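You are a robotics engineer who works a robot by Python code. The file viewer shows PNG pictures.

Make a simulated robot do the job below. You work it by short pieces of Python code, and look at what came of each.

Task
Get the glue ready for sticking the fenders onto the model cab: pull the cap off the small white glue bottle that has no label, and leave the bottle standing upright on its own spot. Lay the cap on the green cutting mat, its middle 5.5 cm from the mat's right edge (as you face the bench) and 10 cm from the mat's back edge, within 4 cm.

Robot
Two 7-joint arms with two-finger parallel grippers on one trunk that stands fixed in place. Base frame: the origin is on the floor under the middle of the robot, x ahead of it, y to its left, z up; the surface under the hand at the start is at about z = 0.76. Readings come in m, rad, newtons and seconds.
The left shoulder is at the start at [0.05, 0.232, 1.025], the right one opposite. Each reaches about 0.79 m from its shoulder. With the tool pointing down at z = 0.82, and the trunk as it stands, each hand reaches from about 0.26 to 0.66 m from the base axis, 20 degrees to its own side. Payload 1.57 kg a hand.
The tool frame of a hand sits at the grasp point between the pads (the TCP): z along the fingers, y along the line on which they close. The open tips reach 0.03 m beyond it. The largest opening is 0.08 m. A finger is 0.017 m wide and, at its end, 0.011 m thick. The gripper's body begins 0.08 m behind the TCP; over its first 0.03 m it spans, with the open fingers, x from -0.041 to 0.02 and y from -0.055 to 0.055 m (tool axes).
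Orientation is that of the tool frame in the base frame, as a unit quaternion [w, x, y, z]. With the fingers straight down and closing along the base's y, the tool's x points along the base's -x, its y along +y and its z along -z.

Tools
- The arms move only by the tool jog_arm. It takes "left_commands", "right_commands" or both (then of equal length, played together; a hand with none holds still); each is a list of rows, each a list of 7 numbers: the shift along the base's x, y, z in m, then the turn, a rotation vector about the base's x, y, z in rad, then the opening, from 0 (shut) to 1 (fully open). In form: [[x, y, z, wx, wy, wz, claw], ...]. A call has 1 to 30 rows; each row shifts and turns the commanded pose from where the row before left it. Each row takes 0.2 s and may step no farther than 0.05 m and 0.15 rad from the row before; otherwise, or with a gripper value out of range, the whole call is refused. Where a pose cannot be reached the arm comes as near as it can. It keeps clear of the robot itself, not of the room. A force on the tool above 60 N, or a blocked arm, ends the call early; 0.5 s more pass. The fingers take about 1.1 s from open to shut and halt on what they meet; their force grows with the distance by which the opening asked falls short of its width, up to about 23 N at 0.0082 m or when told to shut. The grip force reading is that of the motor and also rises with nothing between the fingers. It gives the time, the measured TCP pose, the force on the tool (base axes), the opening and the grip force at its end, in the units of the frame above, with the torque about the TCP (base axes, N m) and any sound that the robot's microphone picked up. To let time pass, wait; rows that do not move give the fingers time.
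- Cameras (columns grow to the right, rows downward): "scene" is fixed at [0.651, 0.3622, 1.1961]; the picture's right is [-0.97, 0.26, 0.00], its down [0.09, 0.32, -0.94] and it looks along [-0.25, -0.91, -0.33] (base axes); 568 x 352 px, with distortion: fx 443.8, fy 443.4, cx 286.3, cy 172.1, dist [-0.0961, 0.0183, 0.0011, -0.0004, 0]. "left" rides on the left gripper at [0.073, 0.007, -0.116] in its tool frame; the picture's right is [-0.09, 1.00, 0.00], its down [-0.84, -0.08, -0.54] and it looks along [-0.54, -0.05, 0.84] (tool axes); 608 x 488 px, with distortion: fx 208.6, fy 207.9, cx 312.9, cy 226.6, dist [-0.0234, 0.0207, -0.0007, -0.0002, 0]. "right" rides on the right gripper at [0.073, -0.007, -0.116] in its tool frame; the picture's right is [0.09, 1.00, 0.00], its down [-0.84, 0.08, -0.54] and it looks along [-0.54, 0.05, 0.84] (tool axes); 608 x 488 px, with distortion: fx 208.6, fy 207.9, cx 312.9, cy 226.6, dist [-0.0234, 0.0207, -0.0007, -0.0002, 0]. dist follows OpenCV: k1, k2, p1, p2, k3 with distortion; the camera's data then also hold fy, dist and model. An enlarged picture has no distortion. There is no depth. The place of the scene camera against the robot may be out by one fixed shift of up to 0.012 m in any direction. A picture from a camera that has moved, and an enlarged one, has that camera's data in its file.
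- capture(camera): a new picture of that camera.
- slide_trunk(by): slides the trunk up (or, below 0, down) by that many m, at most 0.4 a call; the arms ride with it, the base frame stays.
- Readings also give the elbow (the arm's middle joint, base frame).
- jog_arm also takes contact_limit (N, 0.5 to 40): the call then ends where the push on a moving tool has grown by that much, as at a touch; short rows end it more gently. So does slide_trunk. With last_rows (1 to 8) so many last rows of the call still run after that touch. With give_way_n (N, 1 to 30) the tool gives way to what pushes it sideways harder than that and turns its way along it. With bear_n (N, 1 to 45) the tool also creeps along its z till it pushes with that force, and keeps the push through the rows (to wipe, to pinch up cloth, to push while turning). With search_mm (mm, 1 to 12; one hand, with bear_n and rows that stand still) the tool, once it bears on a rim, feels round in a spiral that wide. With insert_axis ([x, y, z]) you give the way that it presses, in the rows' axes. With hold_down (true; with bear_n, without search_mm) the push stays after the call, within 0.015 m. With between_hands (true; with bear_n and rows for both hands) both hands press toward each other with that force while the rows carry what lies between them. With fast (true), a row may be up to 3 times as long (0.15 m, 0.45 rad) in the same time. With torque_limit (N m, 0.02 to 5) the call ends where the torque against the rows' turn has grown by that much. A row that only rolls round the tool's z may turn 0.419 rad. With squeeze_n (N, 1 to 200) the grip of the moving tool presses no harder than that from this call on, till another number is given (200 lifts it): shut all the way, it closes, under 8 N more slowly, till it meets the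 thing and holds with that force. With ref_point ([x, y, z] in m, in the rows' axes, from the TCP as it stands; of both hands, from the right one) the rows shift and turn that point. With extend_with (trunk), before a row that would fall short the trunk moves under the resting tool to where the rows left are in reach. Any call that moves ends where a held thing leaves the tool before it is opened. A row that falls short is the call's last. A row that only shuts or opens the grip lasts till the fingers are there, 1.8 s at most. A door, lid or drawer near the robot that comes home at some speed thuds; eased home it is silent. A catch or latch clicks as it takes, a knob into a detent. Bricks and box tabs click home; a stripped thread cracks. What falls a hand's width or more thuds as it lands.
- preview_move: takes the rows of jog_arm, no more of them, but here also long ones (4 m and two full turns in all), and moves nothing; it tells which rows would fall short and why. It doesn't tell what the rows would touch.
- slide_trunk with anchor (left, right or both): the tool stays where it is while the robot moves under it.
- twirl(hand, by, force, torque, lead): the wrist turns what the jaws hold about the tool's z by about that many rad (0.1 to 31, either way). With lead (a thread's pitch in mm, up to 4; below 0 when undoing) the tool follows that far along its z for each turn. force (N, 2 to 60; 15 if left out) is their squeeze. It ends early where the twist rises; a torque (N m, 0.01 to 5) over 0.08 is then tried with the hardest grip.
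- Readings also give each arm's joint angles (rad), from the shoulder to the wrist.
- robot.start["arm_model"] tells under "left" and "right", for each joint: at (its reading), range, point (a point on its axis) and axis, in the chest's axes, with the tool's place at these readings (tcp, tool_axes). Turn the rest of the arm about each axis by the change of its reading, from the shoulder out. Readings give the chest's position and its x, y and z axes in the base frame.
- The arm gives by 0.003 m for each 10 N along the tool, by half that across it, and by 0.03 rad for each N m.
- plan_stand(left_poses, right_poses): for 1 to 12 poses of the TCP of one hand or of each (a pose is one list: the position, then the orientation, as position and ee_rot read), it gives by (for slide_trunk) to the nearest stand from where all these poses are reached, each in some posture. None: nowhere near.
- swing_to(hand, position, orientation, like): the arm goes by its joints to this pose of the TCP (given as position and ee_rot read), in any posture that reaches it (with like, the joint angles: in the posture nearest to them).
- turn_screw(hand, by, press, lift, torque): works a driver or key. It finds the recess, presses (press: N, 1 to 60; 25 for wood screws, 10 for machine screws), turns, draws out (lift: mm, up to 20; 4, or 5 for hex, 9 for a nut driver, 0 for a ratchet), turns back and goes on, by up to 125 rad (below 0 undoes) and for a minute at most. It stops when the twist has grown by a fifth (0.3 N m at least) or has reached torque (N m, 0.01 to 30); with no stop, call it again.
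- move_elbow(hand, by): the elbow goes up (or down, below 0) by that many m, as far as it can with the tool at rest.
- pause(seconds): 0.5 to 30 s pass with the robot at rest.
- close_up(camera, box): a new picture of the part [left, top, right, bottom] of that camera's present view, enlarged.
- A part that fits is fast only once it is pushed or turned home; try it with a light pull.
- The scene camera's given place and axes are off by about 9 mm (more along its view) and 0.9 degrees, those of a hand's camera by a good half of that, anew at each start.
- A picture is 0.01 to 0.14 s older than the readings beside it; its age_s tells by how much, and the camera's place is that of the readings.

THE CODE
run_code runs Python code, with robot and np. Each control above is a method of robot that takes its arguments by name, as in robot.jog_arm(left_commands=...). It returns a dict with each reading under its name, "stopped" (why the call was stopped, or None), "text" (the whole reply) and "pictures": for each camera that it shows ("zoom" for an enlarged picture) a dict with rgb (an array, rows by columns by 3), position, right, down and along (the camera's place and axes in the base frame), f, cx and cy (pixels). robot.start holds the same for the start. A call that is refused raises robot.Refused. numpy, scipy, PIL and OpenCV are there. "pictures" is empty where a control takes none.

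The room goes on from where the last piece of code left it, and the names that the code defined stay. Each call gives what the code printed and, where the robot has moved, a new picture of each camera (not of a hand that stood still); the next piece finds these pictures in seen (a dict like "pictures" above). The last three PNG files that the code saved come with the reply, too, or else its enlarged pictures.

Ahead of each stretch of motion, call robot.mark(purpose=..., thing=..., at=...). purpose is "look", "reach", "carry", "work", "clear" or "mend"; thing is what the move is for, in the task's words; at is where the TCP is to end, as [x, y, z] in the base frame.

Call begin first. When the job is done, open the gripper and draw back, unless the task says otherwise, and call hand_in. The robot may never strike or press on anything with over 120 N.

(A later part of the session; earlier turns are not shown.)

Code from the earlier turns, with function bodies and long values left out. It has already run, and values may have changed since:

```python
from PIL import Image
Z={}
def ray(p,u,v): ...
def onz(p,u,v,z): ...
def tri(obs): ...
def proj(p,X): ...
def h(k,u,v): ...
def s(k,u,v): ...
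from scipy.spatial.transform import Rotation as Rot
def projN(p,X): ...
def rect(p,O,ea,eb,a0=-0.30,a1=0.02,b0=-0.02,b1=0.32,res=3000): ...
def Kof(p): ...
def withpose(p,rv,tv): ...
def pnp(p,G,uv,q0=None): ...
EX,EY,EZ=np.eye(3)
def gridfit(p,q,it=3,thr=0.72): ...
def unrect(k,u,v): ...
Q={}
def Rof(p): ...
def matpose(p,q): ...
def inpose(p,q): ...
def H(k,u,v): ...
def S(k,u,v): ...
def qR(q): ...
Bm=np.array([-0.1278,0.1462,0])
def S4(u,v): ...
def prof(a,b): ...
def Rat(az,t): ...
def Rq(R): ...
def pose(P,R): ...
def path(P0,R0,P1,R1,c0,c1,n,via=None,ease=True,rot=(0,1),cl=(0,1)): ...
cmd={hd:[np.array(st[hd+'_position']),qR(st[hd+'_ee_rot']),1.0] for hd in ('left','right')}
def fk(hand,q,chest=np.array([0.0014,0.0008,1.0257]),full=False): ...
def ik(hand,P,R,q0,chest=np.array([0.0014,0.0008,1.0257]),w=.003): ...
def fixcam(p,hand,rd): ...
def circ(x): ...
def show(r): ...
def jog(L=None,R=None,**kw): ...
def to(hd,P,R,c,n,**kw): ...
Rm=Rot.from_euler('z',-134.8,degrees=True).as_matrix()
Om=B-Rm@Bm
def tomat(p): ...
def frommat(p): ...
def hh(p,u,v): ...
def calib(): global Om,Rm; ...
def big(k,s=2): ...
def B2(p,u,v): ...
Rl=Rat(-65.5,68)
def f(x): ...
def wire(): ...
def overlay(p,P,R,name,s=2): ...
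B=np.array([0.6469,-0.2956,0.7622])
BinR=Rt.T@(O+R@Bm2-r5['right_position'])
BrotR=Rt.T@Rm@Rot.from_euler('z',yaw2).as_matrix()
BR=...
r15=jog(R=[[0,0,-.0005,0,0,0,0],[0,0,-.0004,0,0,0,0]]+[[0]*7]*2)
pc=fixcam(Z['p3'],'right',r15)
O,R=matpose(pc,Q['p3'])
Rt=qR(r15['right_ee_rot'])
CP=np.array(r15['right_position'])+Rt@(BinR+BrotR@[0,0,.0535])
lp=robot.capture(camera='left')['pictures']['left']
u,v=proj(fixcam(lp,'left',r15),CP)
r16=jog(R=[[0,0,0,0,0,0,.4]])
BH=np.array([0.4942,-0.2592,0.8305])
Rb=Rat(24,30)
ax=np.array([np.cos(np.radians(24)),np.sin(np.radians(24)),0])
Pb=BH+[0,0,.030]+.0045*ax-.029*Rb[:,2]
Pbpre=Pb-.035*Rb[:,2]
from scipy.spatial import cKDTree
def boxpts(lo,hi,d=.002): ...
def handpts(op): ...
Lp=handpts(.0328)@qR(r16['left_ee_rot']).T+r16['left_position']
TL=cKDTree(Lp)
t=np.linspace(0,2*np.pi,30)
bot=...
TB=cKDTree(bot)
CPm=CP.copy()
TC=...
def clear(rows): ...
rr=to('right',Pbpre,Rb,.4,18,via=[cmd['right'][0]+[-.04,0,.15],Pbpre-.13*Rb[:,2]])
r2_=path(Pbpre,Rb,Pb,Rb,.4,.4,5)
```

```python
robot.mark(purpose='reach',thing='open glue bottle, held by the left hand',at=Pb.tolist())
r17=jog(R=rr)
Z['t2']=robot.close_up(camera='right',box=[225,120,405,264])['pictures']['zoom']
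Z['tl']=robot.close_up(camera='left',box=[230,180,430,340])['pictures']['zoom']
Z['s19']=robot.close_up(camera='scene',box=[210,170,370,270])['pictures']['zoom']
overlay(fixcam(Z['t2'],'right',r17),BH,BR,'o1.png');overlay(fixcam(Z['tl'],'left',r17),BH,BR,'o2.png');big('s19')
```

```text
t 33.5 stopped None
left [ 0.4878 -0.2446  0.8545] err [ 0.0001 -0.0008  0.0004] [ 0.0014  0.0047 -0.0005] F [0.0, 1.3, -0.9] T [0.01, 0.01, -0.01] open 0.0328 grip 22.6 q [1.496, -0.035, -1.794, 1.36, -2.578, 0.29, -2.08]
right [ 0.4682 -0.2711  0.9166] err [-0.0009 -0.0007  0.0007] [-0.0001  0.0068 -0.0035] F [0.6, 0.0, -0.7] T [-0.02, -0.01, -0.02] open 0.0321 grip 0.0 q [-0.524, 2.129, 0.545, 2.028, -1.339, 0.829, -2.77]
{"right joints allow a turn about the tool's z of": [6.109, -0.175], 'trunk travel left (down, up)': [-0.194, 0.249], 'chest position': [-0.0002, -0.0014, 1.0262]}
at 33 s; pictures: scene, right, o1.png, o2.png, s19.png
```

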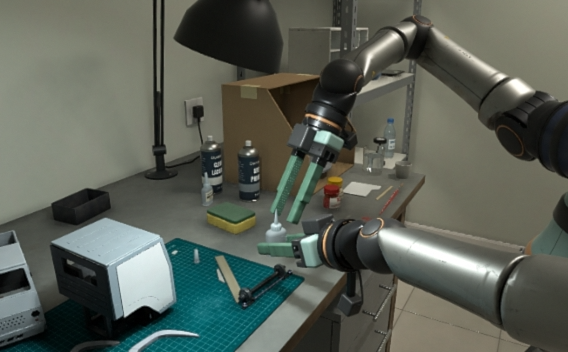

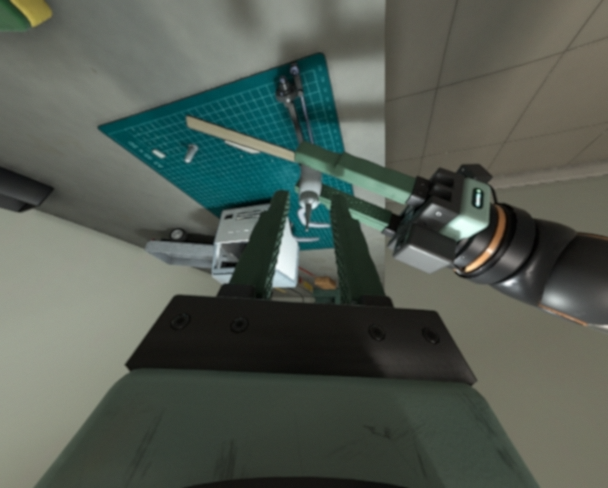

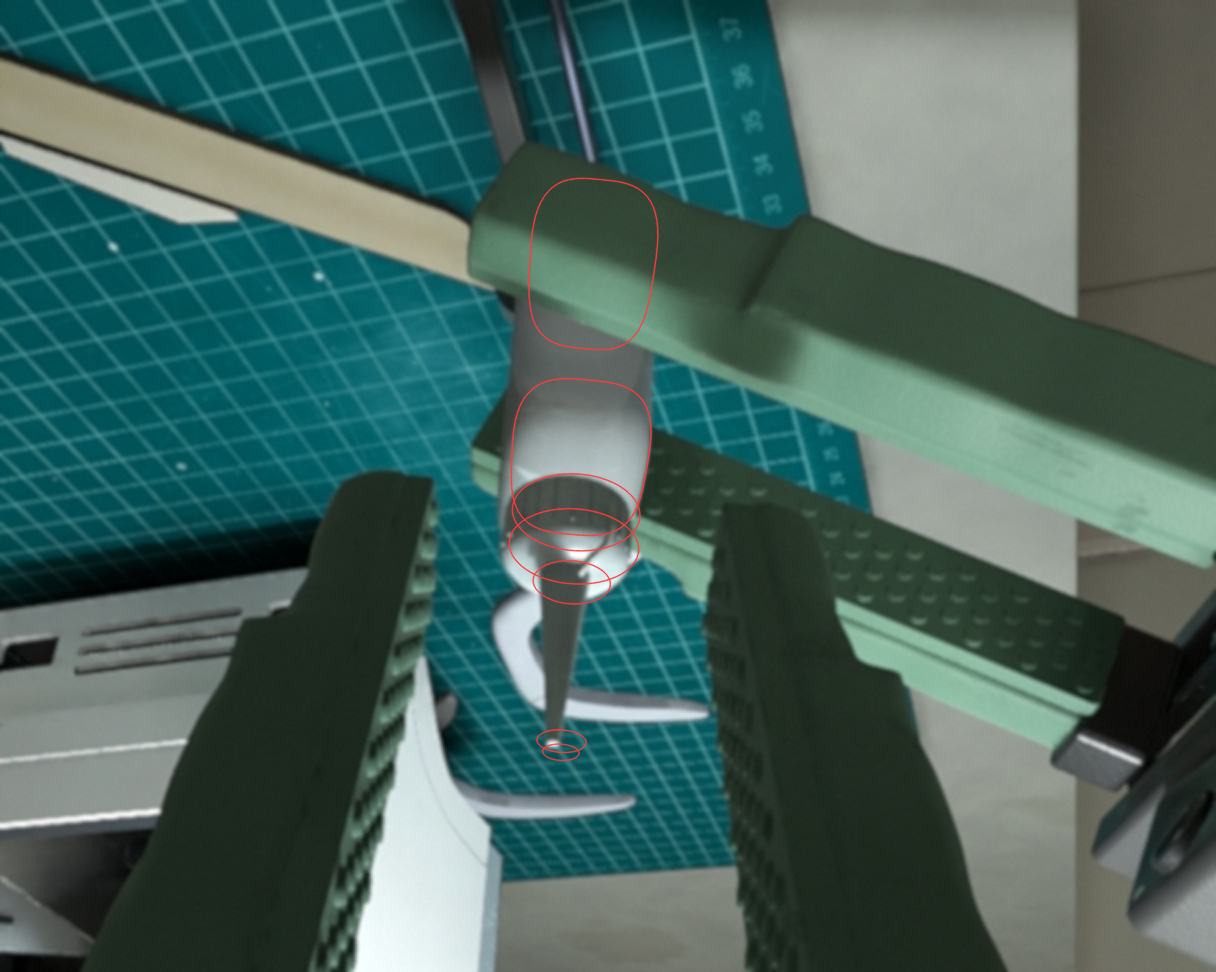

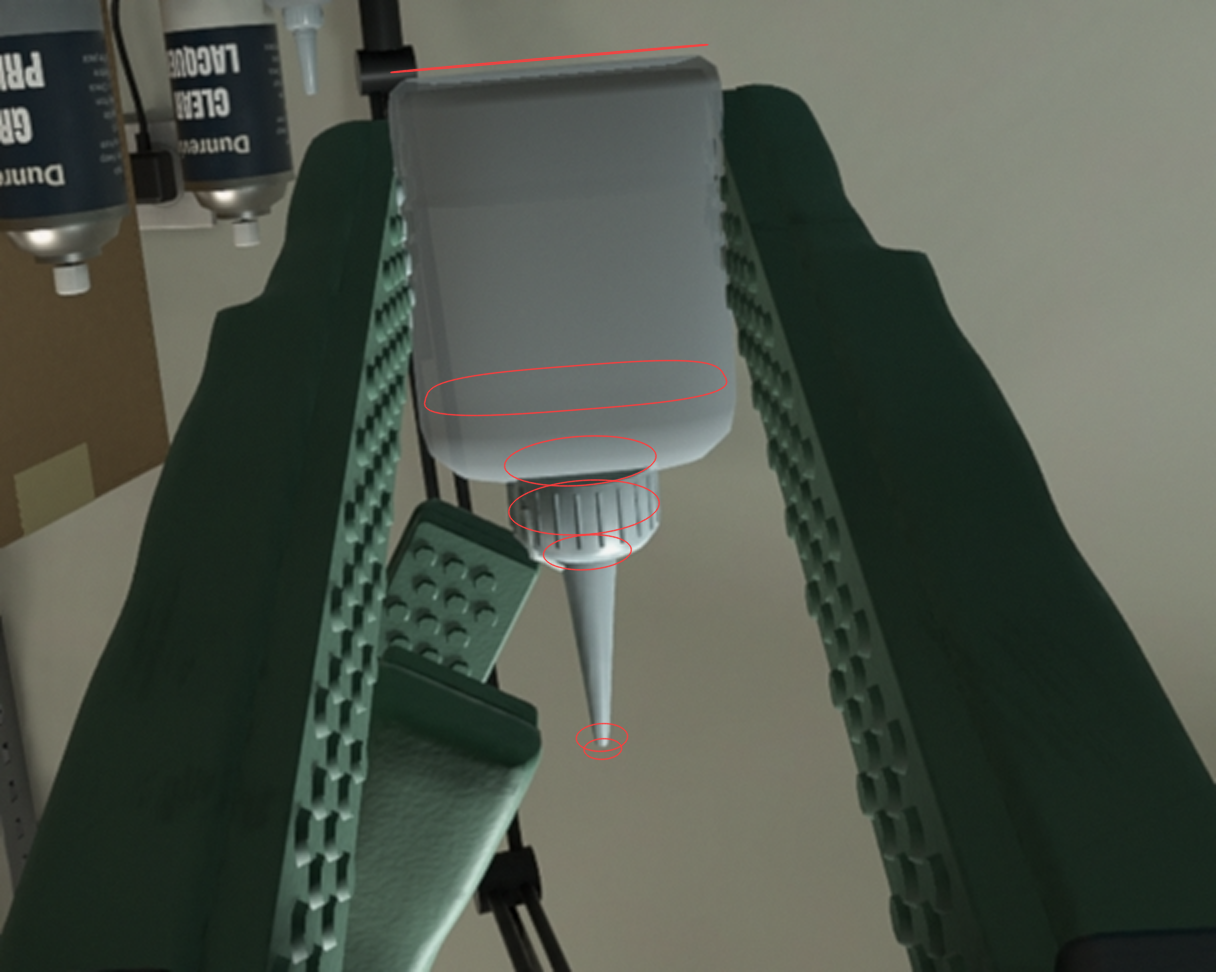

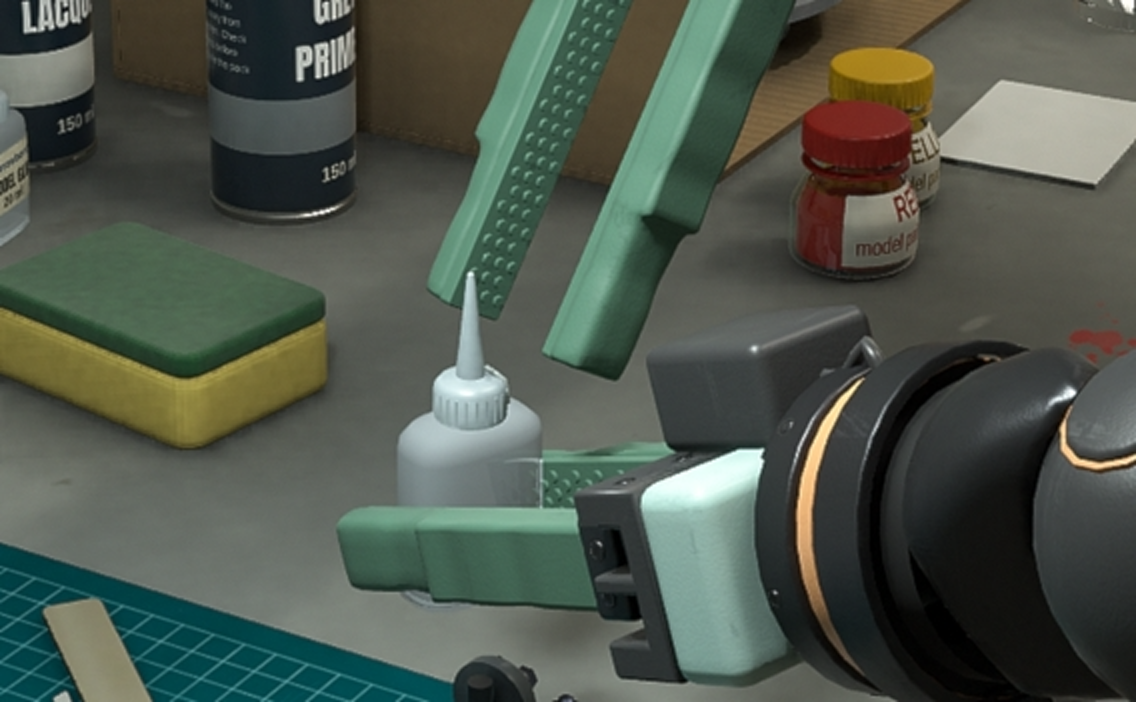

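```python
Pb2=Pb-.0008*Rb[:,1]+[0,0,.0003]
r18=jog(R=to('right',Pb2,Rb,.35,7,cl=(0,.01)),contact_limit=3)
Z['u2']=robot.close_up(camera='right',box=[235,135,395,263])['pictures']['zoom']
Z['ul']=robot.close_up(camera='left',box=[230,180,430,340])['pictures']['zoom']
Z['s20']=robot.close_up(camera='scene',box=[210,170,370,270])['pictures']['zoom']
overlay(fixcam(Z['u2'],'right',r18),BH-.0008*Rb[:,1],BR,'o1.png');big('ul',1);big('s20')
print(qR(r18['right_ee_rot']).T@(BH-.0008*Rb[:,1]+[0,0,.033]-r18['right_position']))
```

```text
t 35.4 stopped None
left [ 0.4879 -0.2446  0.8545] err [ 0.0002 -0.0008  0.0004] [ 0.0014  0.0047 -0.0005] F [-0.1, 0.1, 0.1] T [0.0, 0.01, 0.0] open 0.0328 grip 22.6 q [1.496, -0.035, -1.794, 1.36, -2.578, 0.29, -2.08]
right [ 0.4845 -0.2648  0.8846] err [-0.0009 -0.0008 -0.0013] [-0.0001  0.0068 -0.0035] F [0.4, 0.7, -0.2] T [-0.06, -0.01, 0.0] open 0.0279 grip 0.0 q [-0.637, 2.192, 0.541, 1.984, -1.384, 0.726, -2.738]
{"right joints allow a turn about the tool's z of": [6.109, -0.175], 'trunk travel left (down, up)': [-0.194, 0.249], 'chest position': [-0.0002, -0.0014, 1.0262]}
[0.0008 0.0004 0.0238]
at 35 s; pictures: scene, right, o1.png, ul.png, s20.png
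```

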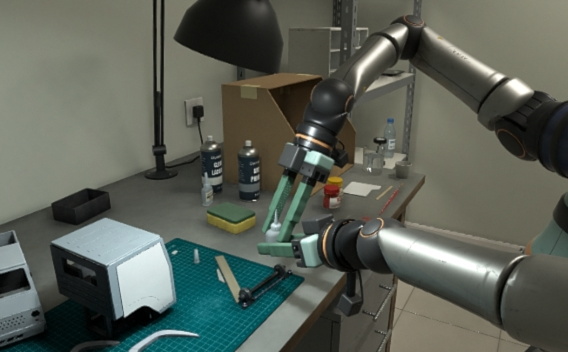

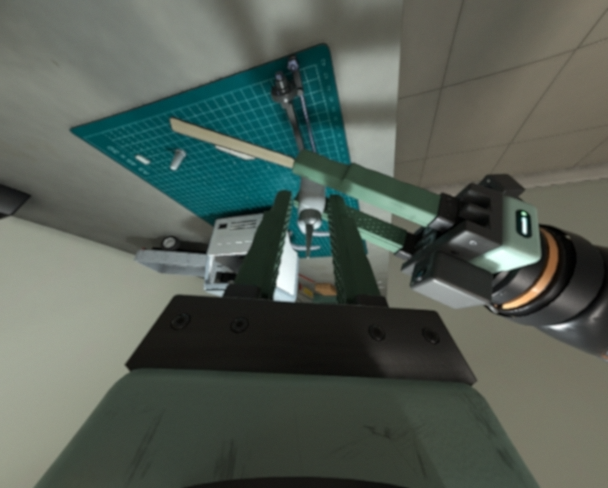

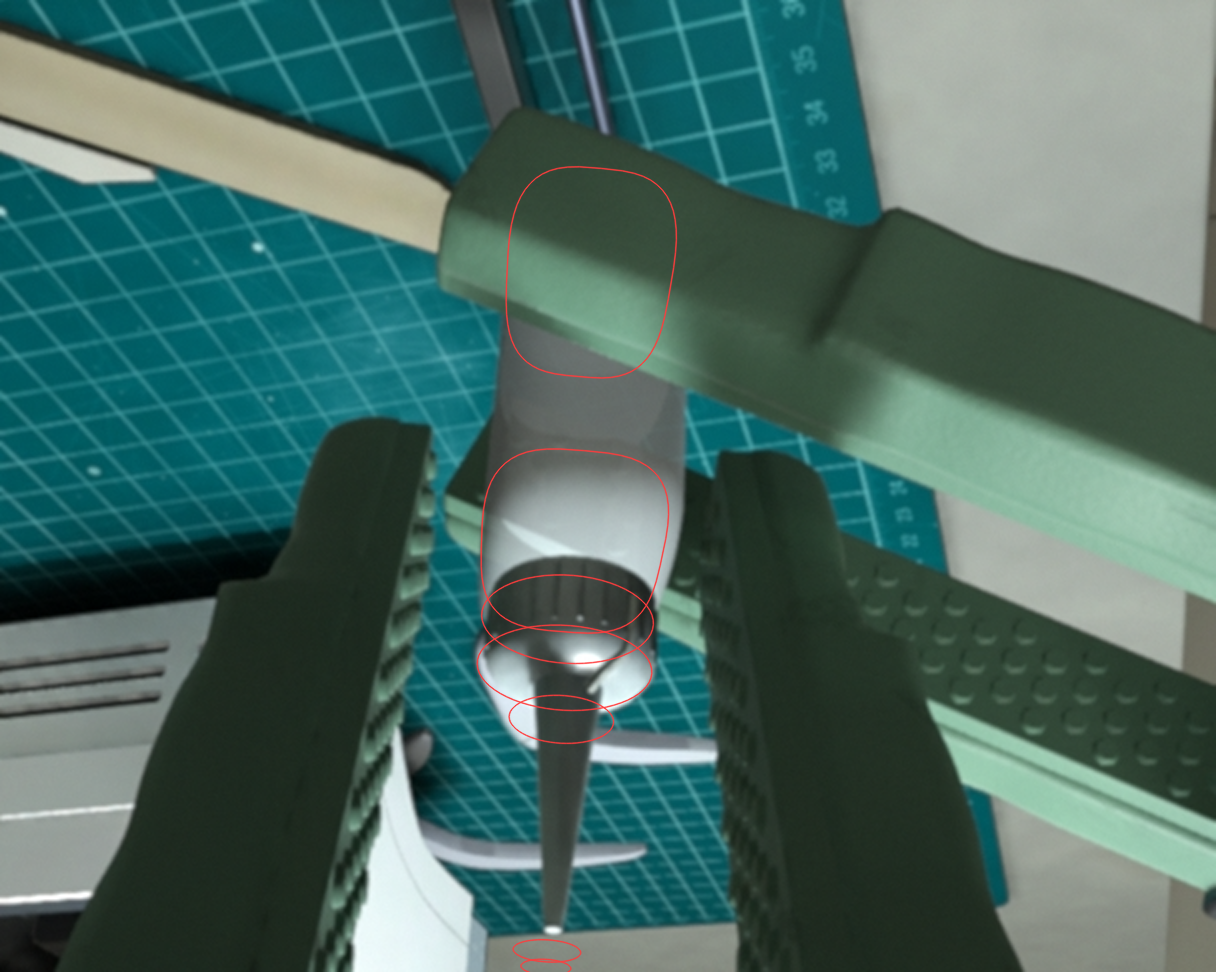

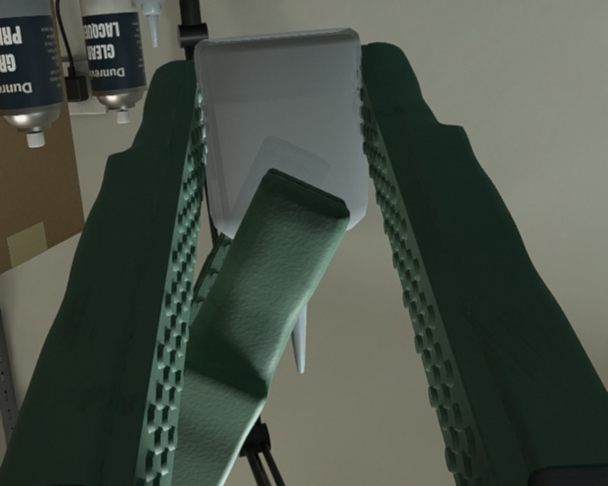

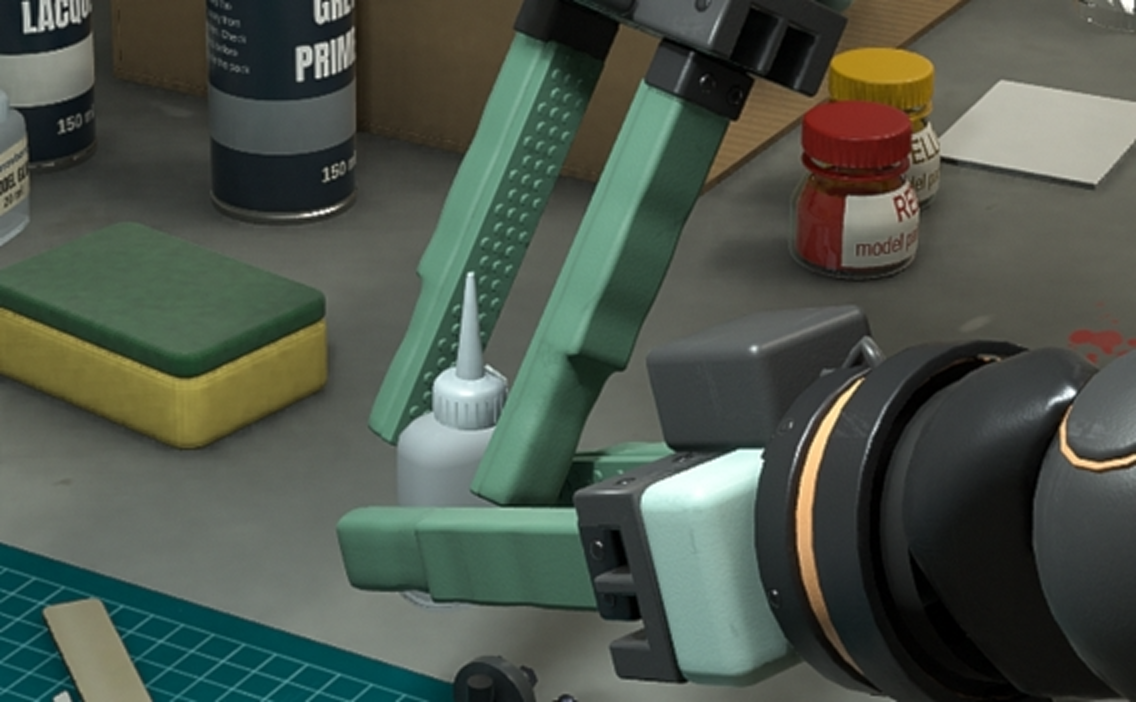

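```python
d=(.0008*Rb[:,1]).tolist()
r19=jog(R=[d+[0,0,0,.29],[0,0,0,0,0,0,.18],[0,0,0,0,0,0,.18]])
print(r19.get('right_mean force'))
Z['v2']=robot.close_up(camera='right',box=[235,140,395,268])['pictures']['zoom']
Z['vl']=robot.close_up(camera='left',box=[230,180,430,340])['pictures']['zoom']
big('v2',1);big('vl',1)
```

```text
t 36.1 stopped None
left [ 0.4879 -0.2448  0.8545] err [ 0.0002 -0.001   0.0004] [ 0.0014  0.0047 -0.0005] F [0.2, -1.4, -0.3] T [-0.01, 0.02, 0.02] open 0.0328 grip 22.4 q [1.496, -0.035, -1.794, 1.358, -2.578, 0.29, -2.08]
right [ 0.4844 -0.2626  0.8864] err [-0.0007  0.0007  0.0005] [ 0.0018  0.0072 -0.003 ] F [-0.4, 0.8, 0.1] T [0.04, 0.03, 0.03] open 0.0187 grip 10.9 q [-0.637, 2.194, 0.543, 1.986, -1.384, 0.724, -2.737]
{"right joints allow a turn about the tool's z of": [6.109, -0.175], 'trunk travel left (down, up)': [-0.194, 0.249], 'chest position': [-0.0002, -0.0014, 1.0262]}
[-0.45, 0.5, 0.09]
at 36 s; pictures: scene, right, v2.png, vl.png
```

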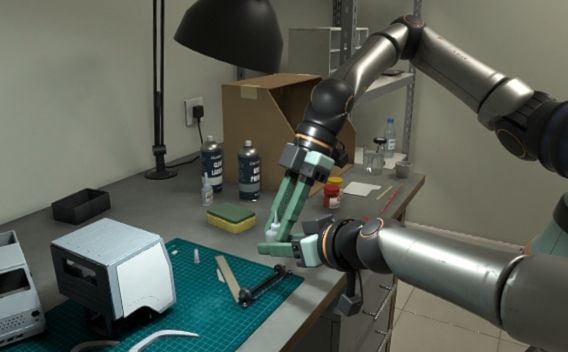

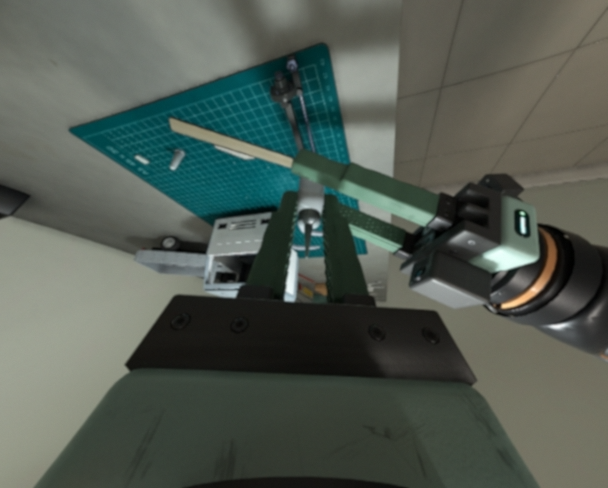

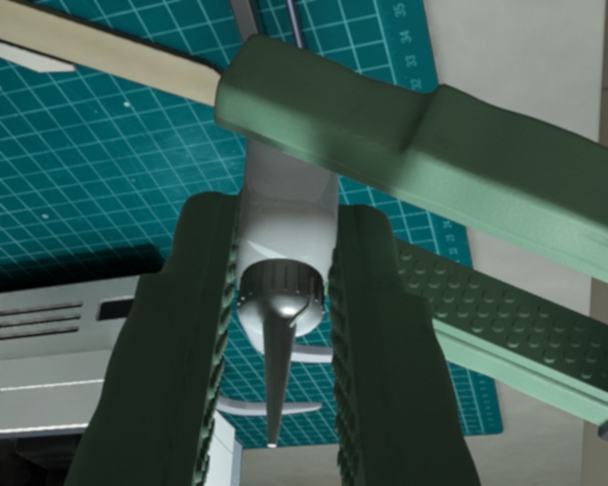

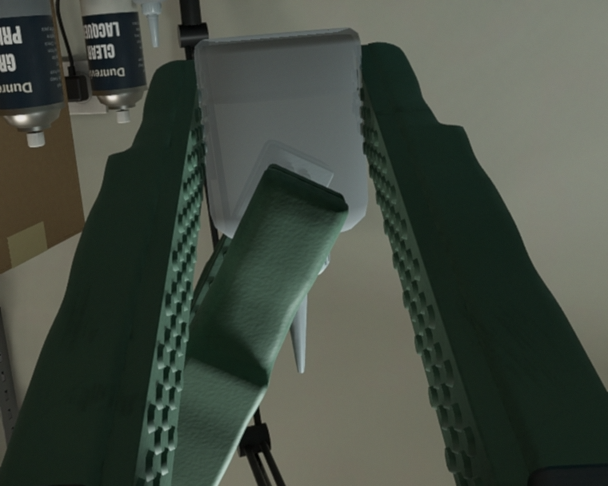

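```python
PLout=cmd['left'][0]-.09*Rl[:,2]
robot.mark(purpose='clear',thing='glue bottle (left hand lets go)',at=PLout.tolist())
ll=[[0,0,0,0,0,0,.7]]+path(cmd['left'][0],Rl,PLout,Rl,.7,1.0,7,via=[cmd['left'][0]-.04*Rl[:,2]*[1,1,.3]])
print(robot.preview_move(left_commands=ll)['text'])
r20=jog(L=ll)
Z['w2']=robot.close_up(camera='right',box=[235,140,395,268])['pictures']['zoom']
Z['wl']=robot.close_up(camera='left',box=[265,135,375,223])['pictures']['zoom']
Z['s21']=robot.close_up(camera='scene',box=[225,195,335,263])['pictures']['zoom']
Rt=qR(r20['right_ee_rot'])
BH2=BH+[0,0,.0003]
overlay(fixcam(Z['w2'],'right',r20),BH2,BR,'o1.png');overlay(fixcam(Z['wl'],'left',r20),BH2,BR,'o2.png');overlay(frommat(inpose(Z['s21'],Q['s1'])),BH2,BR,'o3.png')
BinR2=Rt.T@(BH2-r20['right_position']);BrotR2=Rt.T@BR
for az in (16,13,10):
    Rp=Rat(az,30);PB=B-Rp@BinR2
    rr=to('right',PB+[0,0,.008],Rp,.18,14,via=[PB+[-.025,-.01,.085]],rot=(0,.7))
    print(az,robot.preview_move(right_commands=rr+[[0,0,-.01,0,0,0,.18]])['text'])
```

```text
every row is in reach
t 38.6 stopped None
left [ 0.4522 -0.169   0.889 ] err [-0.0009 -0.0011  0.0012] [-0.0005  0.0039  0.0015] F [0.3, 1.2, 0.8] T [-0.02, -0.02, -0.02] open 0.078 grip 0.0 q [1.543, 0.257, -1.735, 1.773, -2.611, 0.428, -2.054]
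right [ 0.4844 -0.2626  0.8863] err [-0.0007  0.0007  0.0004] [-0.0001  0.0068 -0.0035] F [-0.2, -0.2, -0.6] T [0.03, 0.0, 0.0] open 0.0187 grip 11.4 q [-0.637, 2.194, 0.541, 1.986, -1.386, 0.724, -2.735]
{"left joints allow a turn about the tool's z of": [1.396, -3.142], 'trunk travel left (down, up)': [-0.194, 0.249], 'chest position': [-0.0002, -0.0014, 1.0262]}
16 right hand would fall short: row 15 (row 15: joint 1, 7 at its end (1 is at the shoulder); short by 0.01 m and 0.0 rad; another posture of the arm reaches the last pose; with extend_with the robot looks for a place from which the rows are in reach)
13 every row is in reach
10 every row is in reach
at 39 s; pictures: scene, left, o1.png, o2.png, o3.png
```

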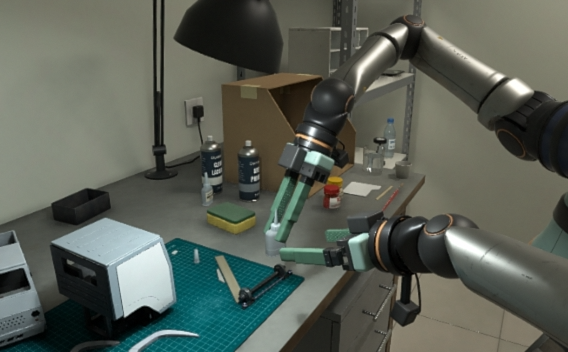

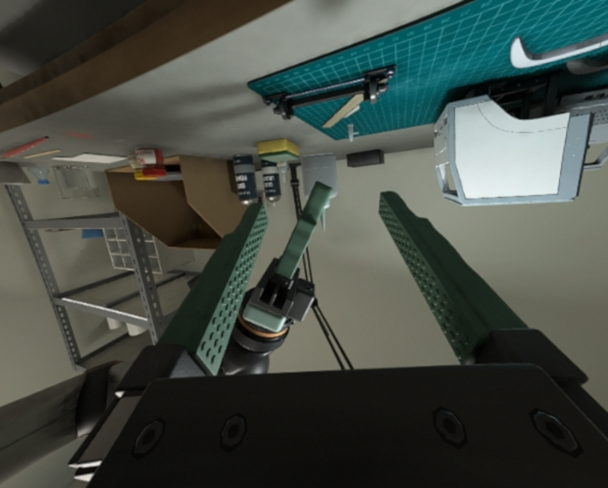

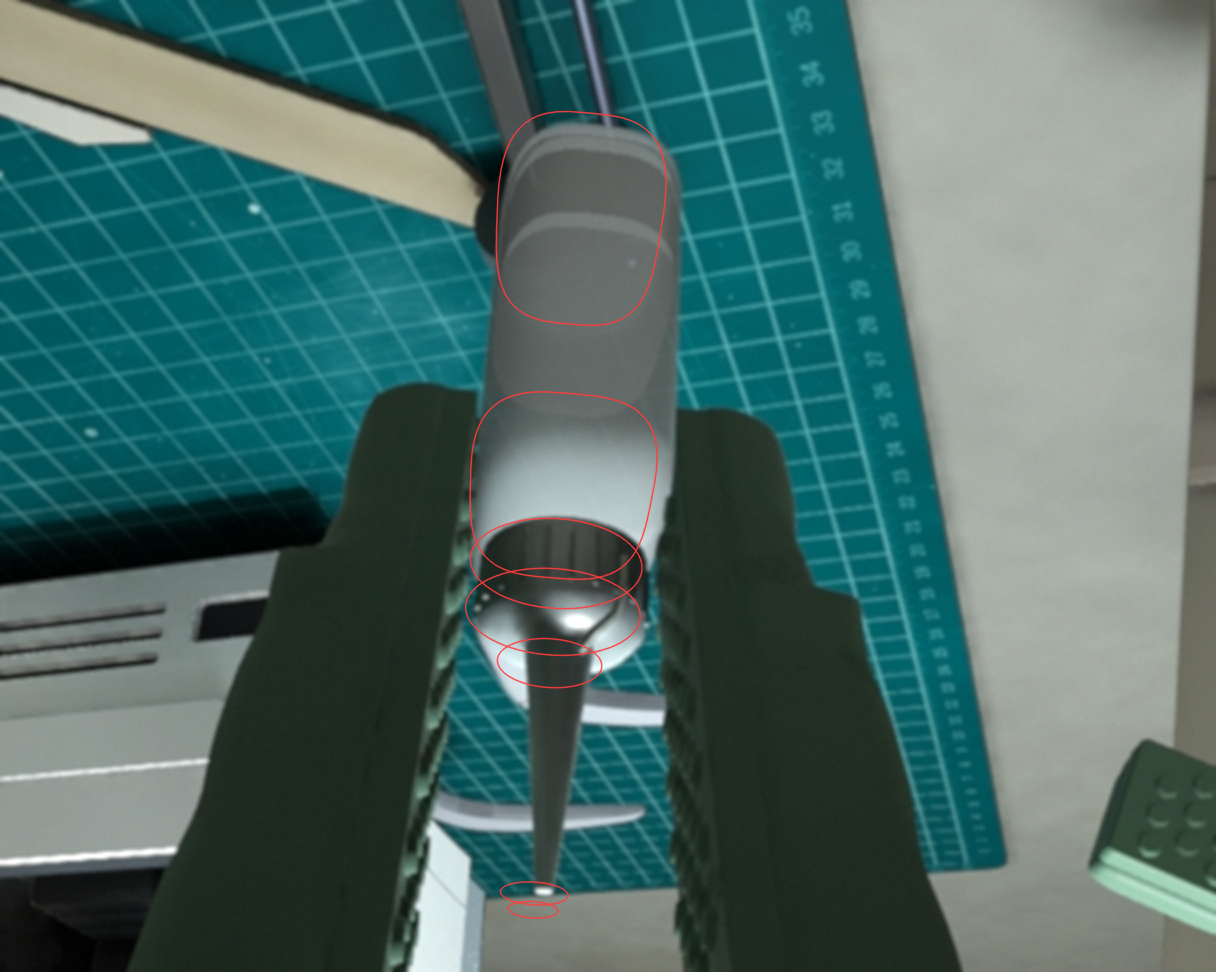

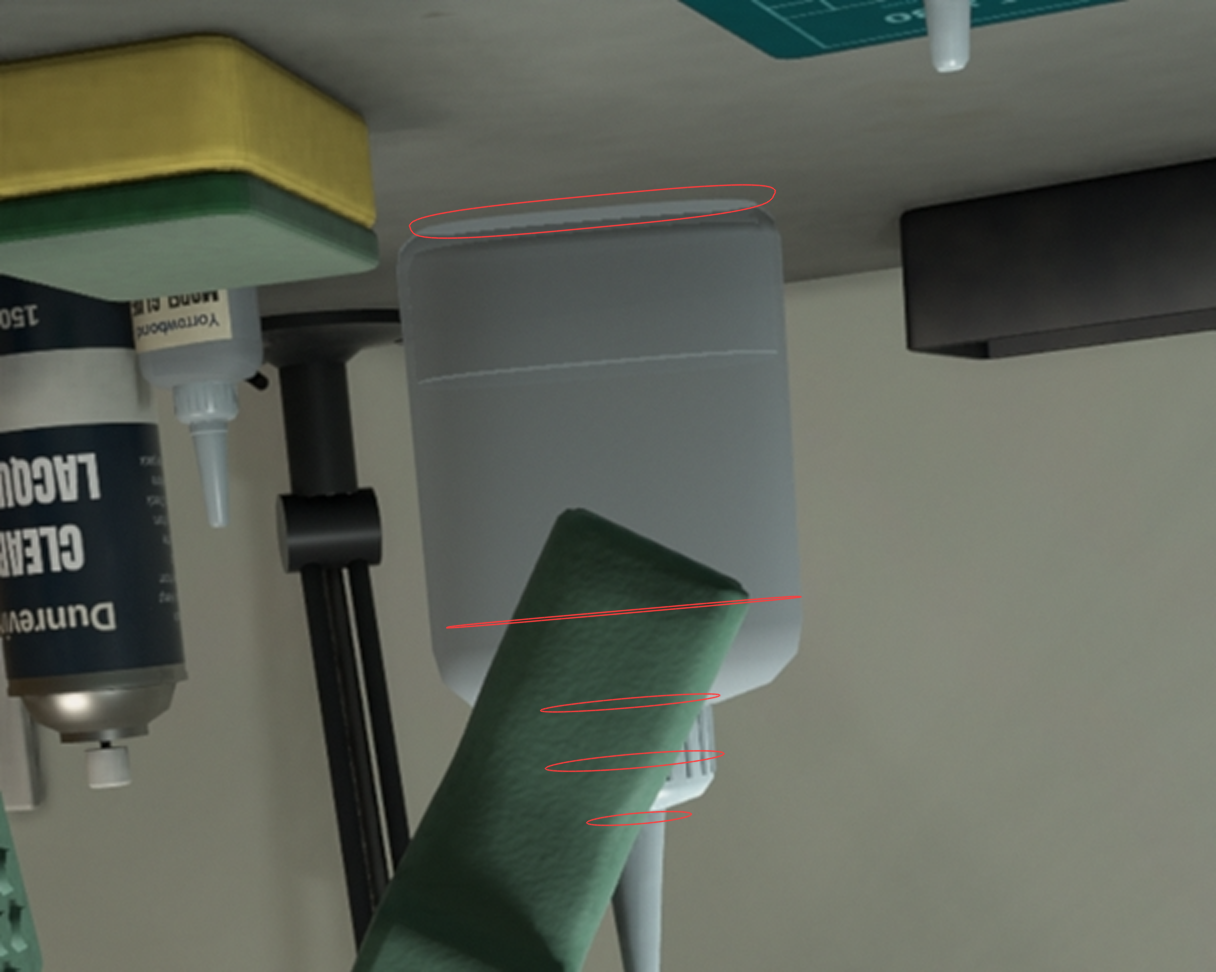

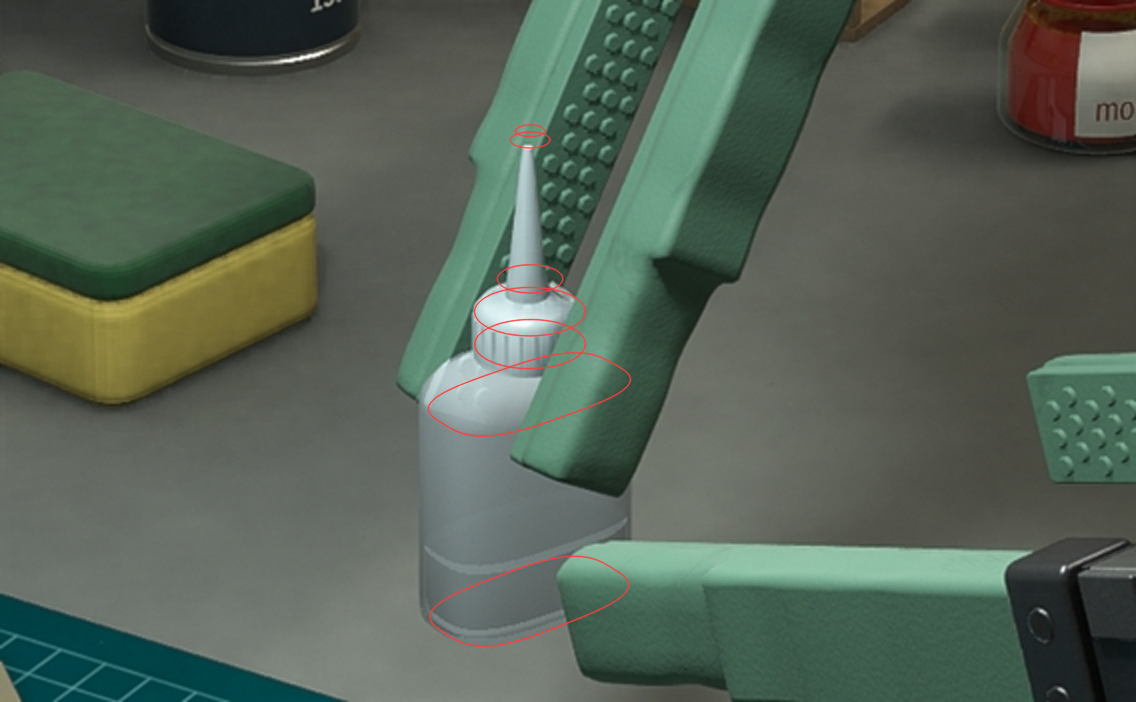

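```python
BinR2=BinR2+[0,.0007,0]
Rp=Rat(11,30);PB=B-Rp@BinR2
rr=to('right',PB+[0,0,.006],Rp,.18,14,via=[PB+[-.025,-.01,.085]],rot=(0,.7))
robot.mark(purpose='carry',thing='open glue bottle, back to its own spot',at=PB.tolist())
r21=jog(R=rr)
Z['x2']=robot.close_up(camera='right',box=[235,135,395,263])['pictures']['zoom']
Z['x3']=robot.close_up(camera='right',box=[150,20,470,250])['pictures']['zoom']
Z['s22']=robot.close_up(camera='scene',box=[140,232,235,298])['pictures']['zoom']
Q['x3']=gridfit(Z['x3'],tomat(fixcam(Z['x3'],'right',r21)),4)
pc=fixcam(Z['x3'],'right',r21);O,R=matpose(pc,Q['x3'])
Rt=qR(r21['right_ee_rot']);X=R.T@(np.array(r21['right_position'])+Rt@BinR2-O);XR=R.T@Rt@BrotR2;print('foot in mat frame',X,Bm,np.degrees(Rot.from_matrix(XR).as_euler('xyz')))
overlay(inpose(Z['x2'],Q['x3']),X,XR,'o1.png');overlay(inpose(Z['s22'],Q['s1']),X,XR,'o2.png')
```

```text
t 41.9 stopped None
left [ 0.452  -0.1691  0.8888] err [-0.0011 -0.0012  0.001 ] [0.0011 0.0042 0.001 ] F [-0.1, 0.6, -0.2] T [0.0, 0.01, 0.0] open 0.078 grip 0.0 q [1.543, 0.257, -1.737, 1.773, -2.611, 0.426, -2.056]
right [ 0.635  -0.2961  0.8244] err [-0.0014  0.0013  0.0008] [-0.0027 -0.0012  0.0043] F [-0.1, -0.6, -0.3] T [-0.02, 0.01, 0.01] open 0.0187 grip 10.8 q [-1.14, 2.517, 0.693, 1.271, -1.154, 0.627, -2.882]
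{"right joints allow a turn about the tool's z of": [5.934, 0.0], 'trunk travel left (down, up)': [-0.194, 0.249], 'chest position': [-0.0003, -0.0014, 1.0262]}
n 376 rms 0.12669916772132758
foot in mat frame [-0.1284  0.1457  0.0051] [-0.1278  0.1462  0.    ] [  0.2741   0.4087 -33.8053]
at 42 s; pictures: scene, right, o1.png, o2.png
```

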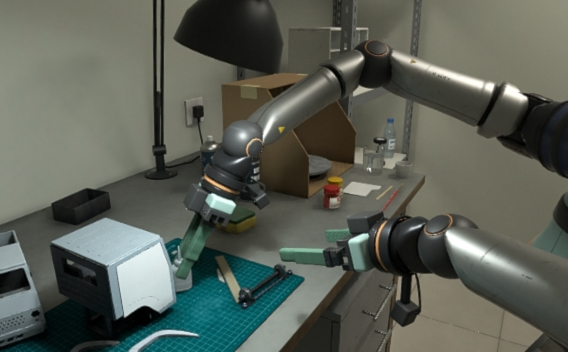

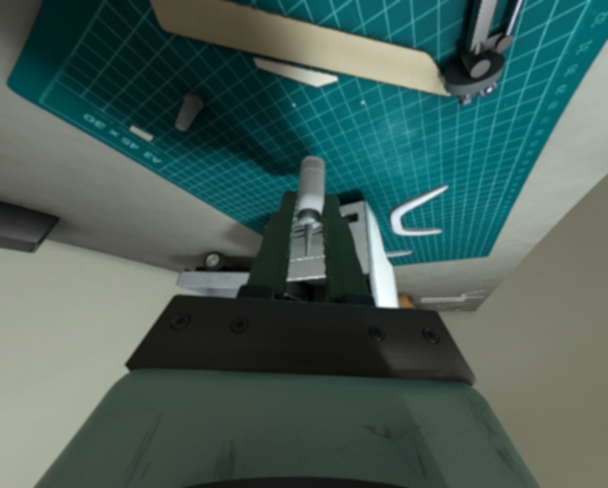

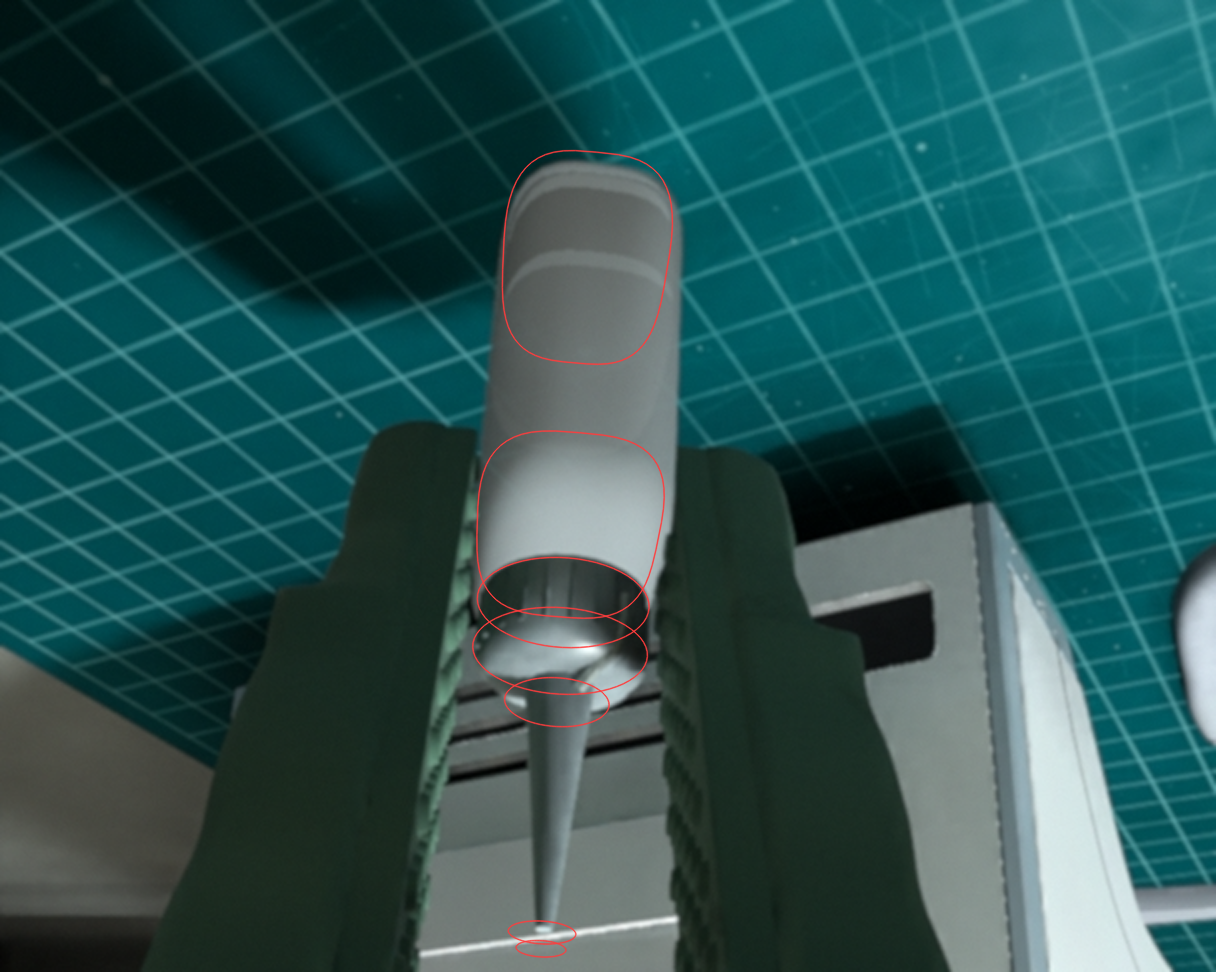

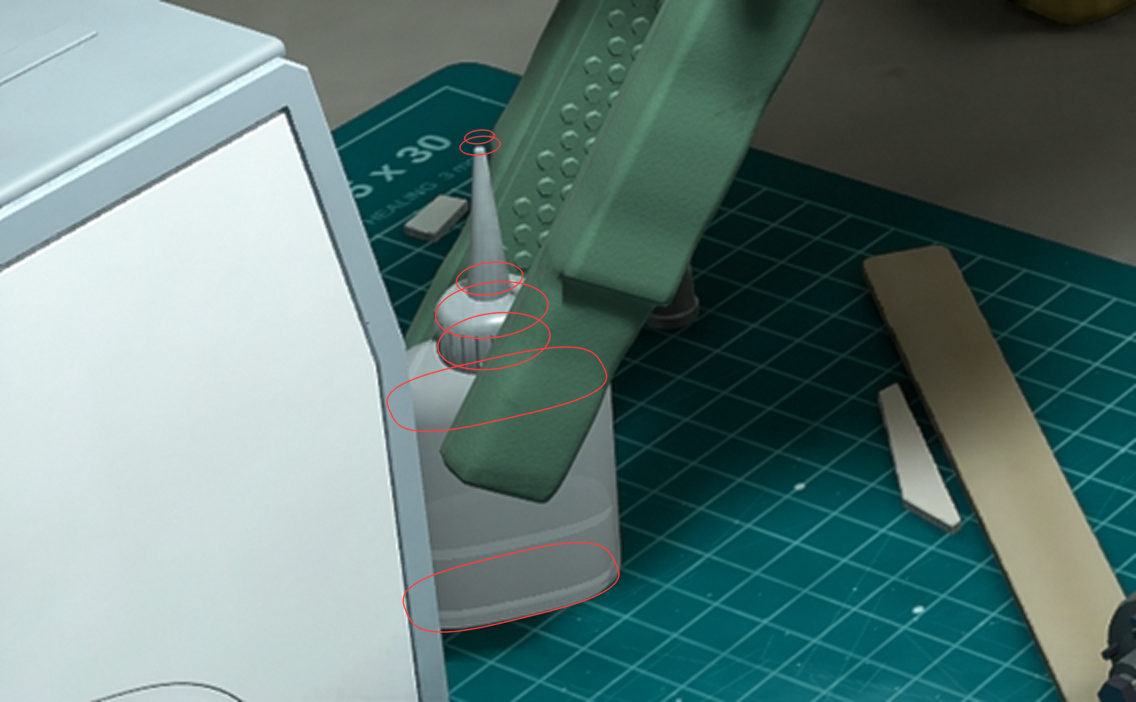

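```python
r22=jog(R=[[0,-.0005,-.002,0,0,0,.18]]+[[0,0,-dz,0,0,0,.18] for dz in (.0015,.001,.0006,.0004)]+[[0]*6+[.18]]*2,contact_limit=2.0)
print(r22.get('right_mean force'))
Z['y3']=robot.close_up(camera='right',box=[150,20,470,250])['pictures']['zoom']
Z['s23']=robot.close_up(camera='scene',box=[140,232,235,298])['pictures']['zoom']
Q['y3']=gridfit(Z['y3'],tomat(fixcam(Z['y3'],'right',r22)),4)
pc=fixcam(Z['y3'],'right',r22);O,R=matpose(pc,Q['y3'])
Rt=qR(r22['right_ee_rot']);X=R.T@(np.array(r22['right_position'])+Rt@BinR2-O);print('foot in mat frame',X,Bm)
big('s23')
```

```text
t 43.8 stopped stopped in row 7 (right hand): the force on the tool changed by as much as was asked; the commanded pose now lies on the row's line, as far along as the tool got
left [ 0.4521 -0.1691  0.8887] err [-0.001  -0.0012  0.0009] [0.0011 0.0042 0.001 ] F [0.4, 0.2, 0.2] T [0.0, 0.04, 0.01] open 0.078 grip 0.1 q [1.543, 0.257, -1.737, 1.773, -2.611, 0.426, -2.056]
right [ 0.636  -0.2984  0.8186] err [0. 0. 0.] [0. 0. 0.] F [0.4, 0.0, 0.5] T [-0.03, 0.0, -0.01] open 0.0187 grip 11.1 q [-1.148, 2.517, 0.689, 1.269, -1.157, 0.616, -2.88]
{"right joints allow a turn about the tool's z of": [5.934, 0.0], 'trunk travel left (down, up)': [-0.194, 0.248], 'chest position': [-0.0002, -0.0014, 1.0262], 'stopped in row 7 (right hand)': "the force on the tool changed by as much as was asked; the commanded pose now lies on the row's line, as far along as the tool got"}
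[0.1, 0.53, 0.16]
n 351 rms 0.12502351036921602
foot in mat frame [-0.1274  0.1463  0.0001] [-0.1278  0.1462  0.    ]
at 44 s; pictures: scene, right, s23.png
```

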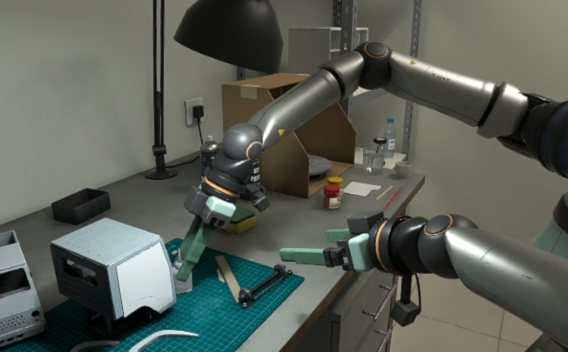

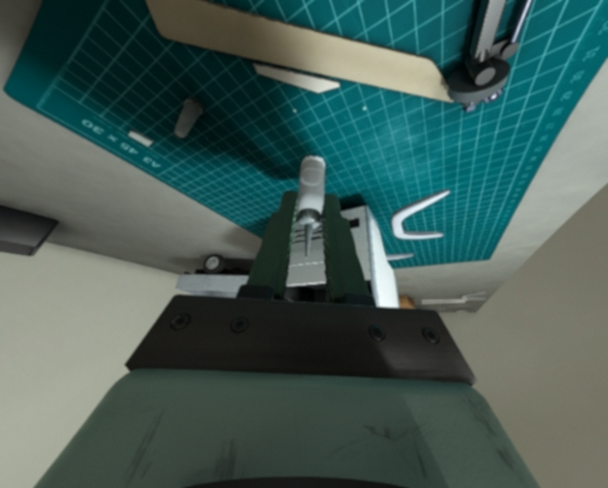

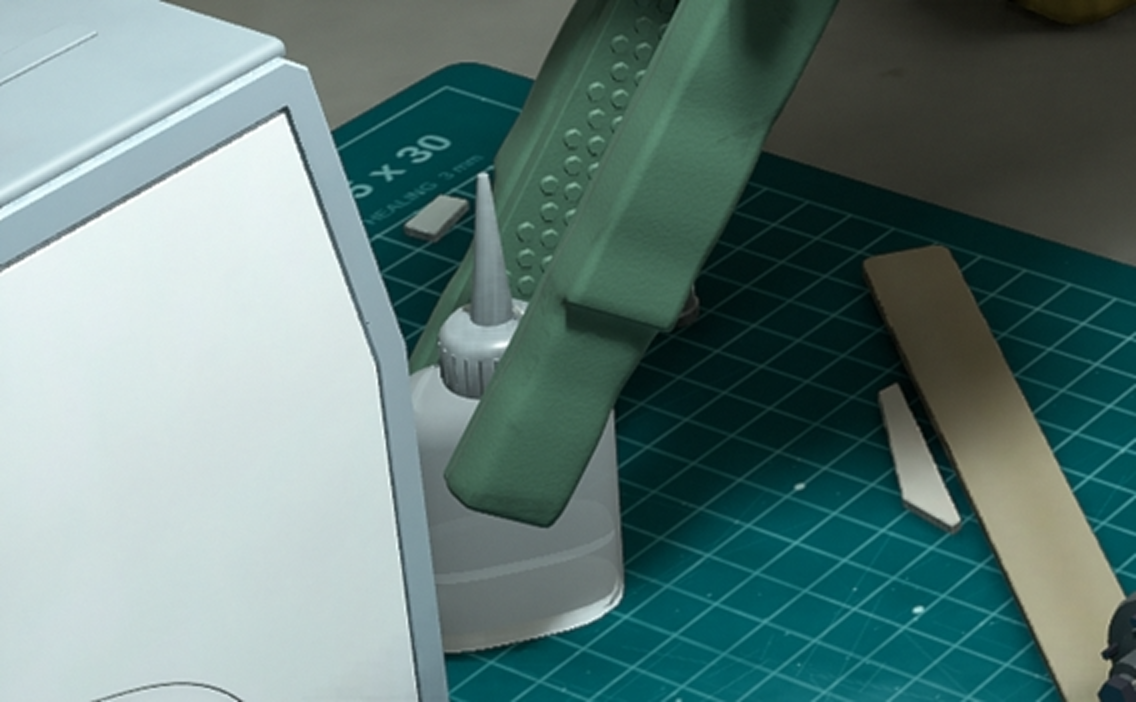

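```python
Rc=cmd['right'][1];Pout=cmd['right'][0]-.16*Rc[:,2]
robot.mark(purpose='clear',thing='open glue bottle',at=Pout.tolist())
rr=[[0,0,0,0,0,0,.45]]+path(cmd['right'][0],Rc,Pout,Rc,.45,1.0,10,cl=(.45,1))
pv=robot.preview_move(right_commands=rr)['text'];print(pv)
if 'every row' in pv:
    r23=jog(R=rr)
    Z['z1']=robot.close_up(camera='scene',box=[120,220,320,352])['pictures']['zoom']
    Z['z2']=robot.close_up(camera='scene',box=[140,232,235,298])['pictures']['zoom']
    Z['z3']=robot.close_up(camera='right',box=[140,40,420,264])['pictures']['zoom']
    Q['z3']=gridfit(Z['z3'],tomat(fixcam(Z['z3'],'right',r23)),4)
    Image.fromarray(np.vstack([Z['s1']['rgb'],Z['z1']['rgb']])).save('cmp.png');big('z2')
    Image.fromarray(rect(Q['z3'],np.zeros(3),EX,EY)).save('zr.png')
```

```text
every row is in reach
t 47.3 stopped None
left [ 0.4521 -0.1691  0.8887] err [-0.001  -0.0012  0.0009] [0.0011 0.0042 0.001 ] F [-0.1, 0.7, 0.3] T [0.01, -0.02, 0.0] open 0.078 grip 0.1 q [1.543, 0.257, -1.737, 1.773, -2.611, 0.426, -2.056]
right [ 0.5577 -0.3129  0.9582] err [0.0003 0.0007 0.0011] [ 0.0031 -0.0016 -0.0034] F [0.1, 0.3, -0.5] T [0.0, 0.01, 0.02] open 0.0798 grip 0.1 q [-0.663, 2.321, 0.621, 1.606, -1.162, 0.88, -2.82]
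{"right joints allow a turn about the tool's z of": [5.934, -0.175], 'trunk travel left (down, up)': [-0.194, 0.248], 'chest position': [-0.0002, -0.0014, 1.0262]}
n 486 rms 0.10365914521834803
at 47 s; pictures: scene, right, cmp.png, z2.png, zr.png
```

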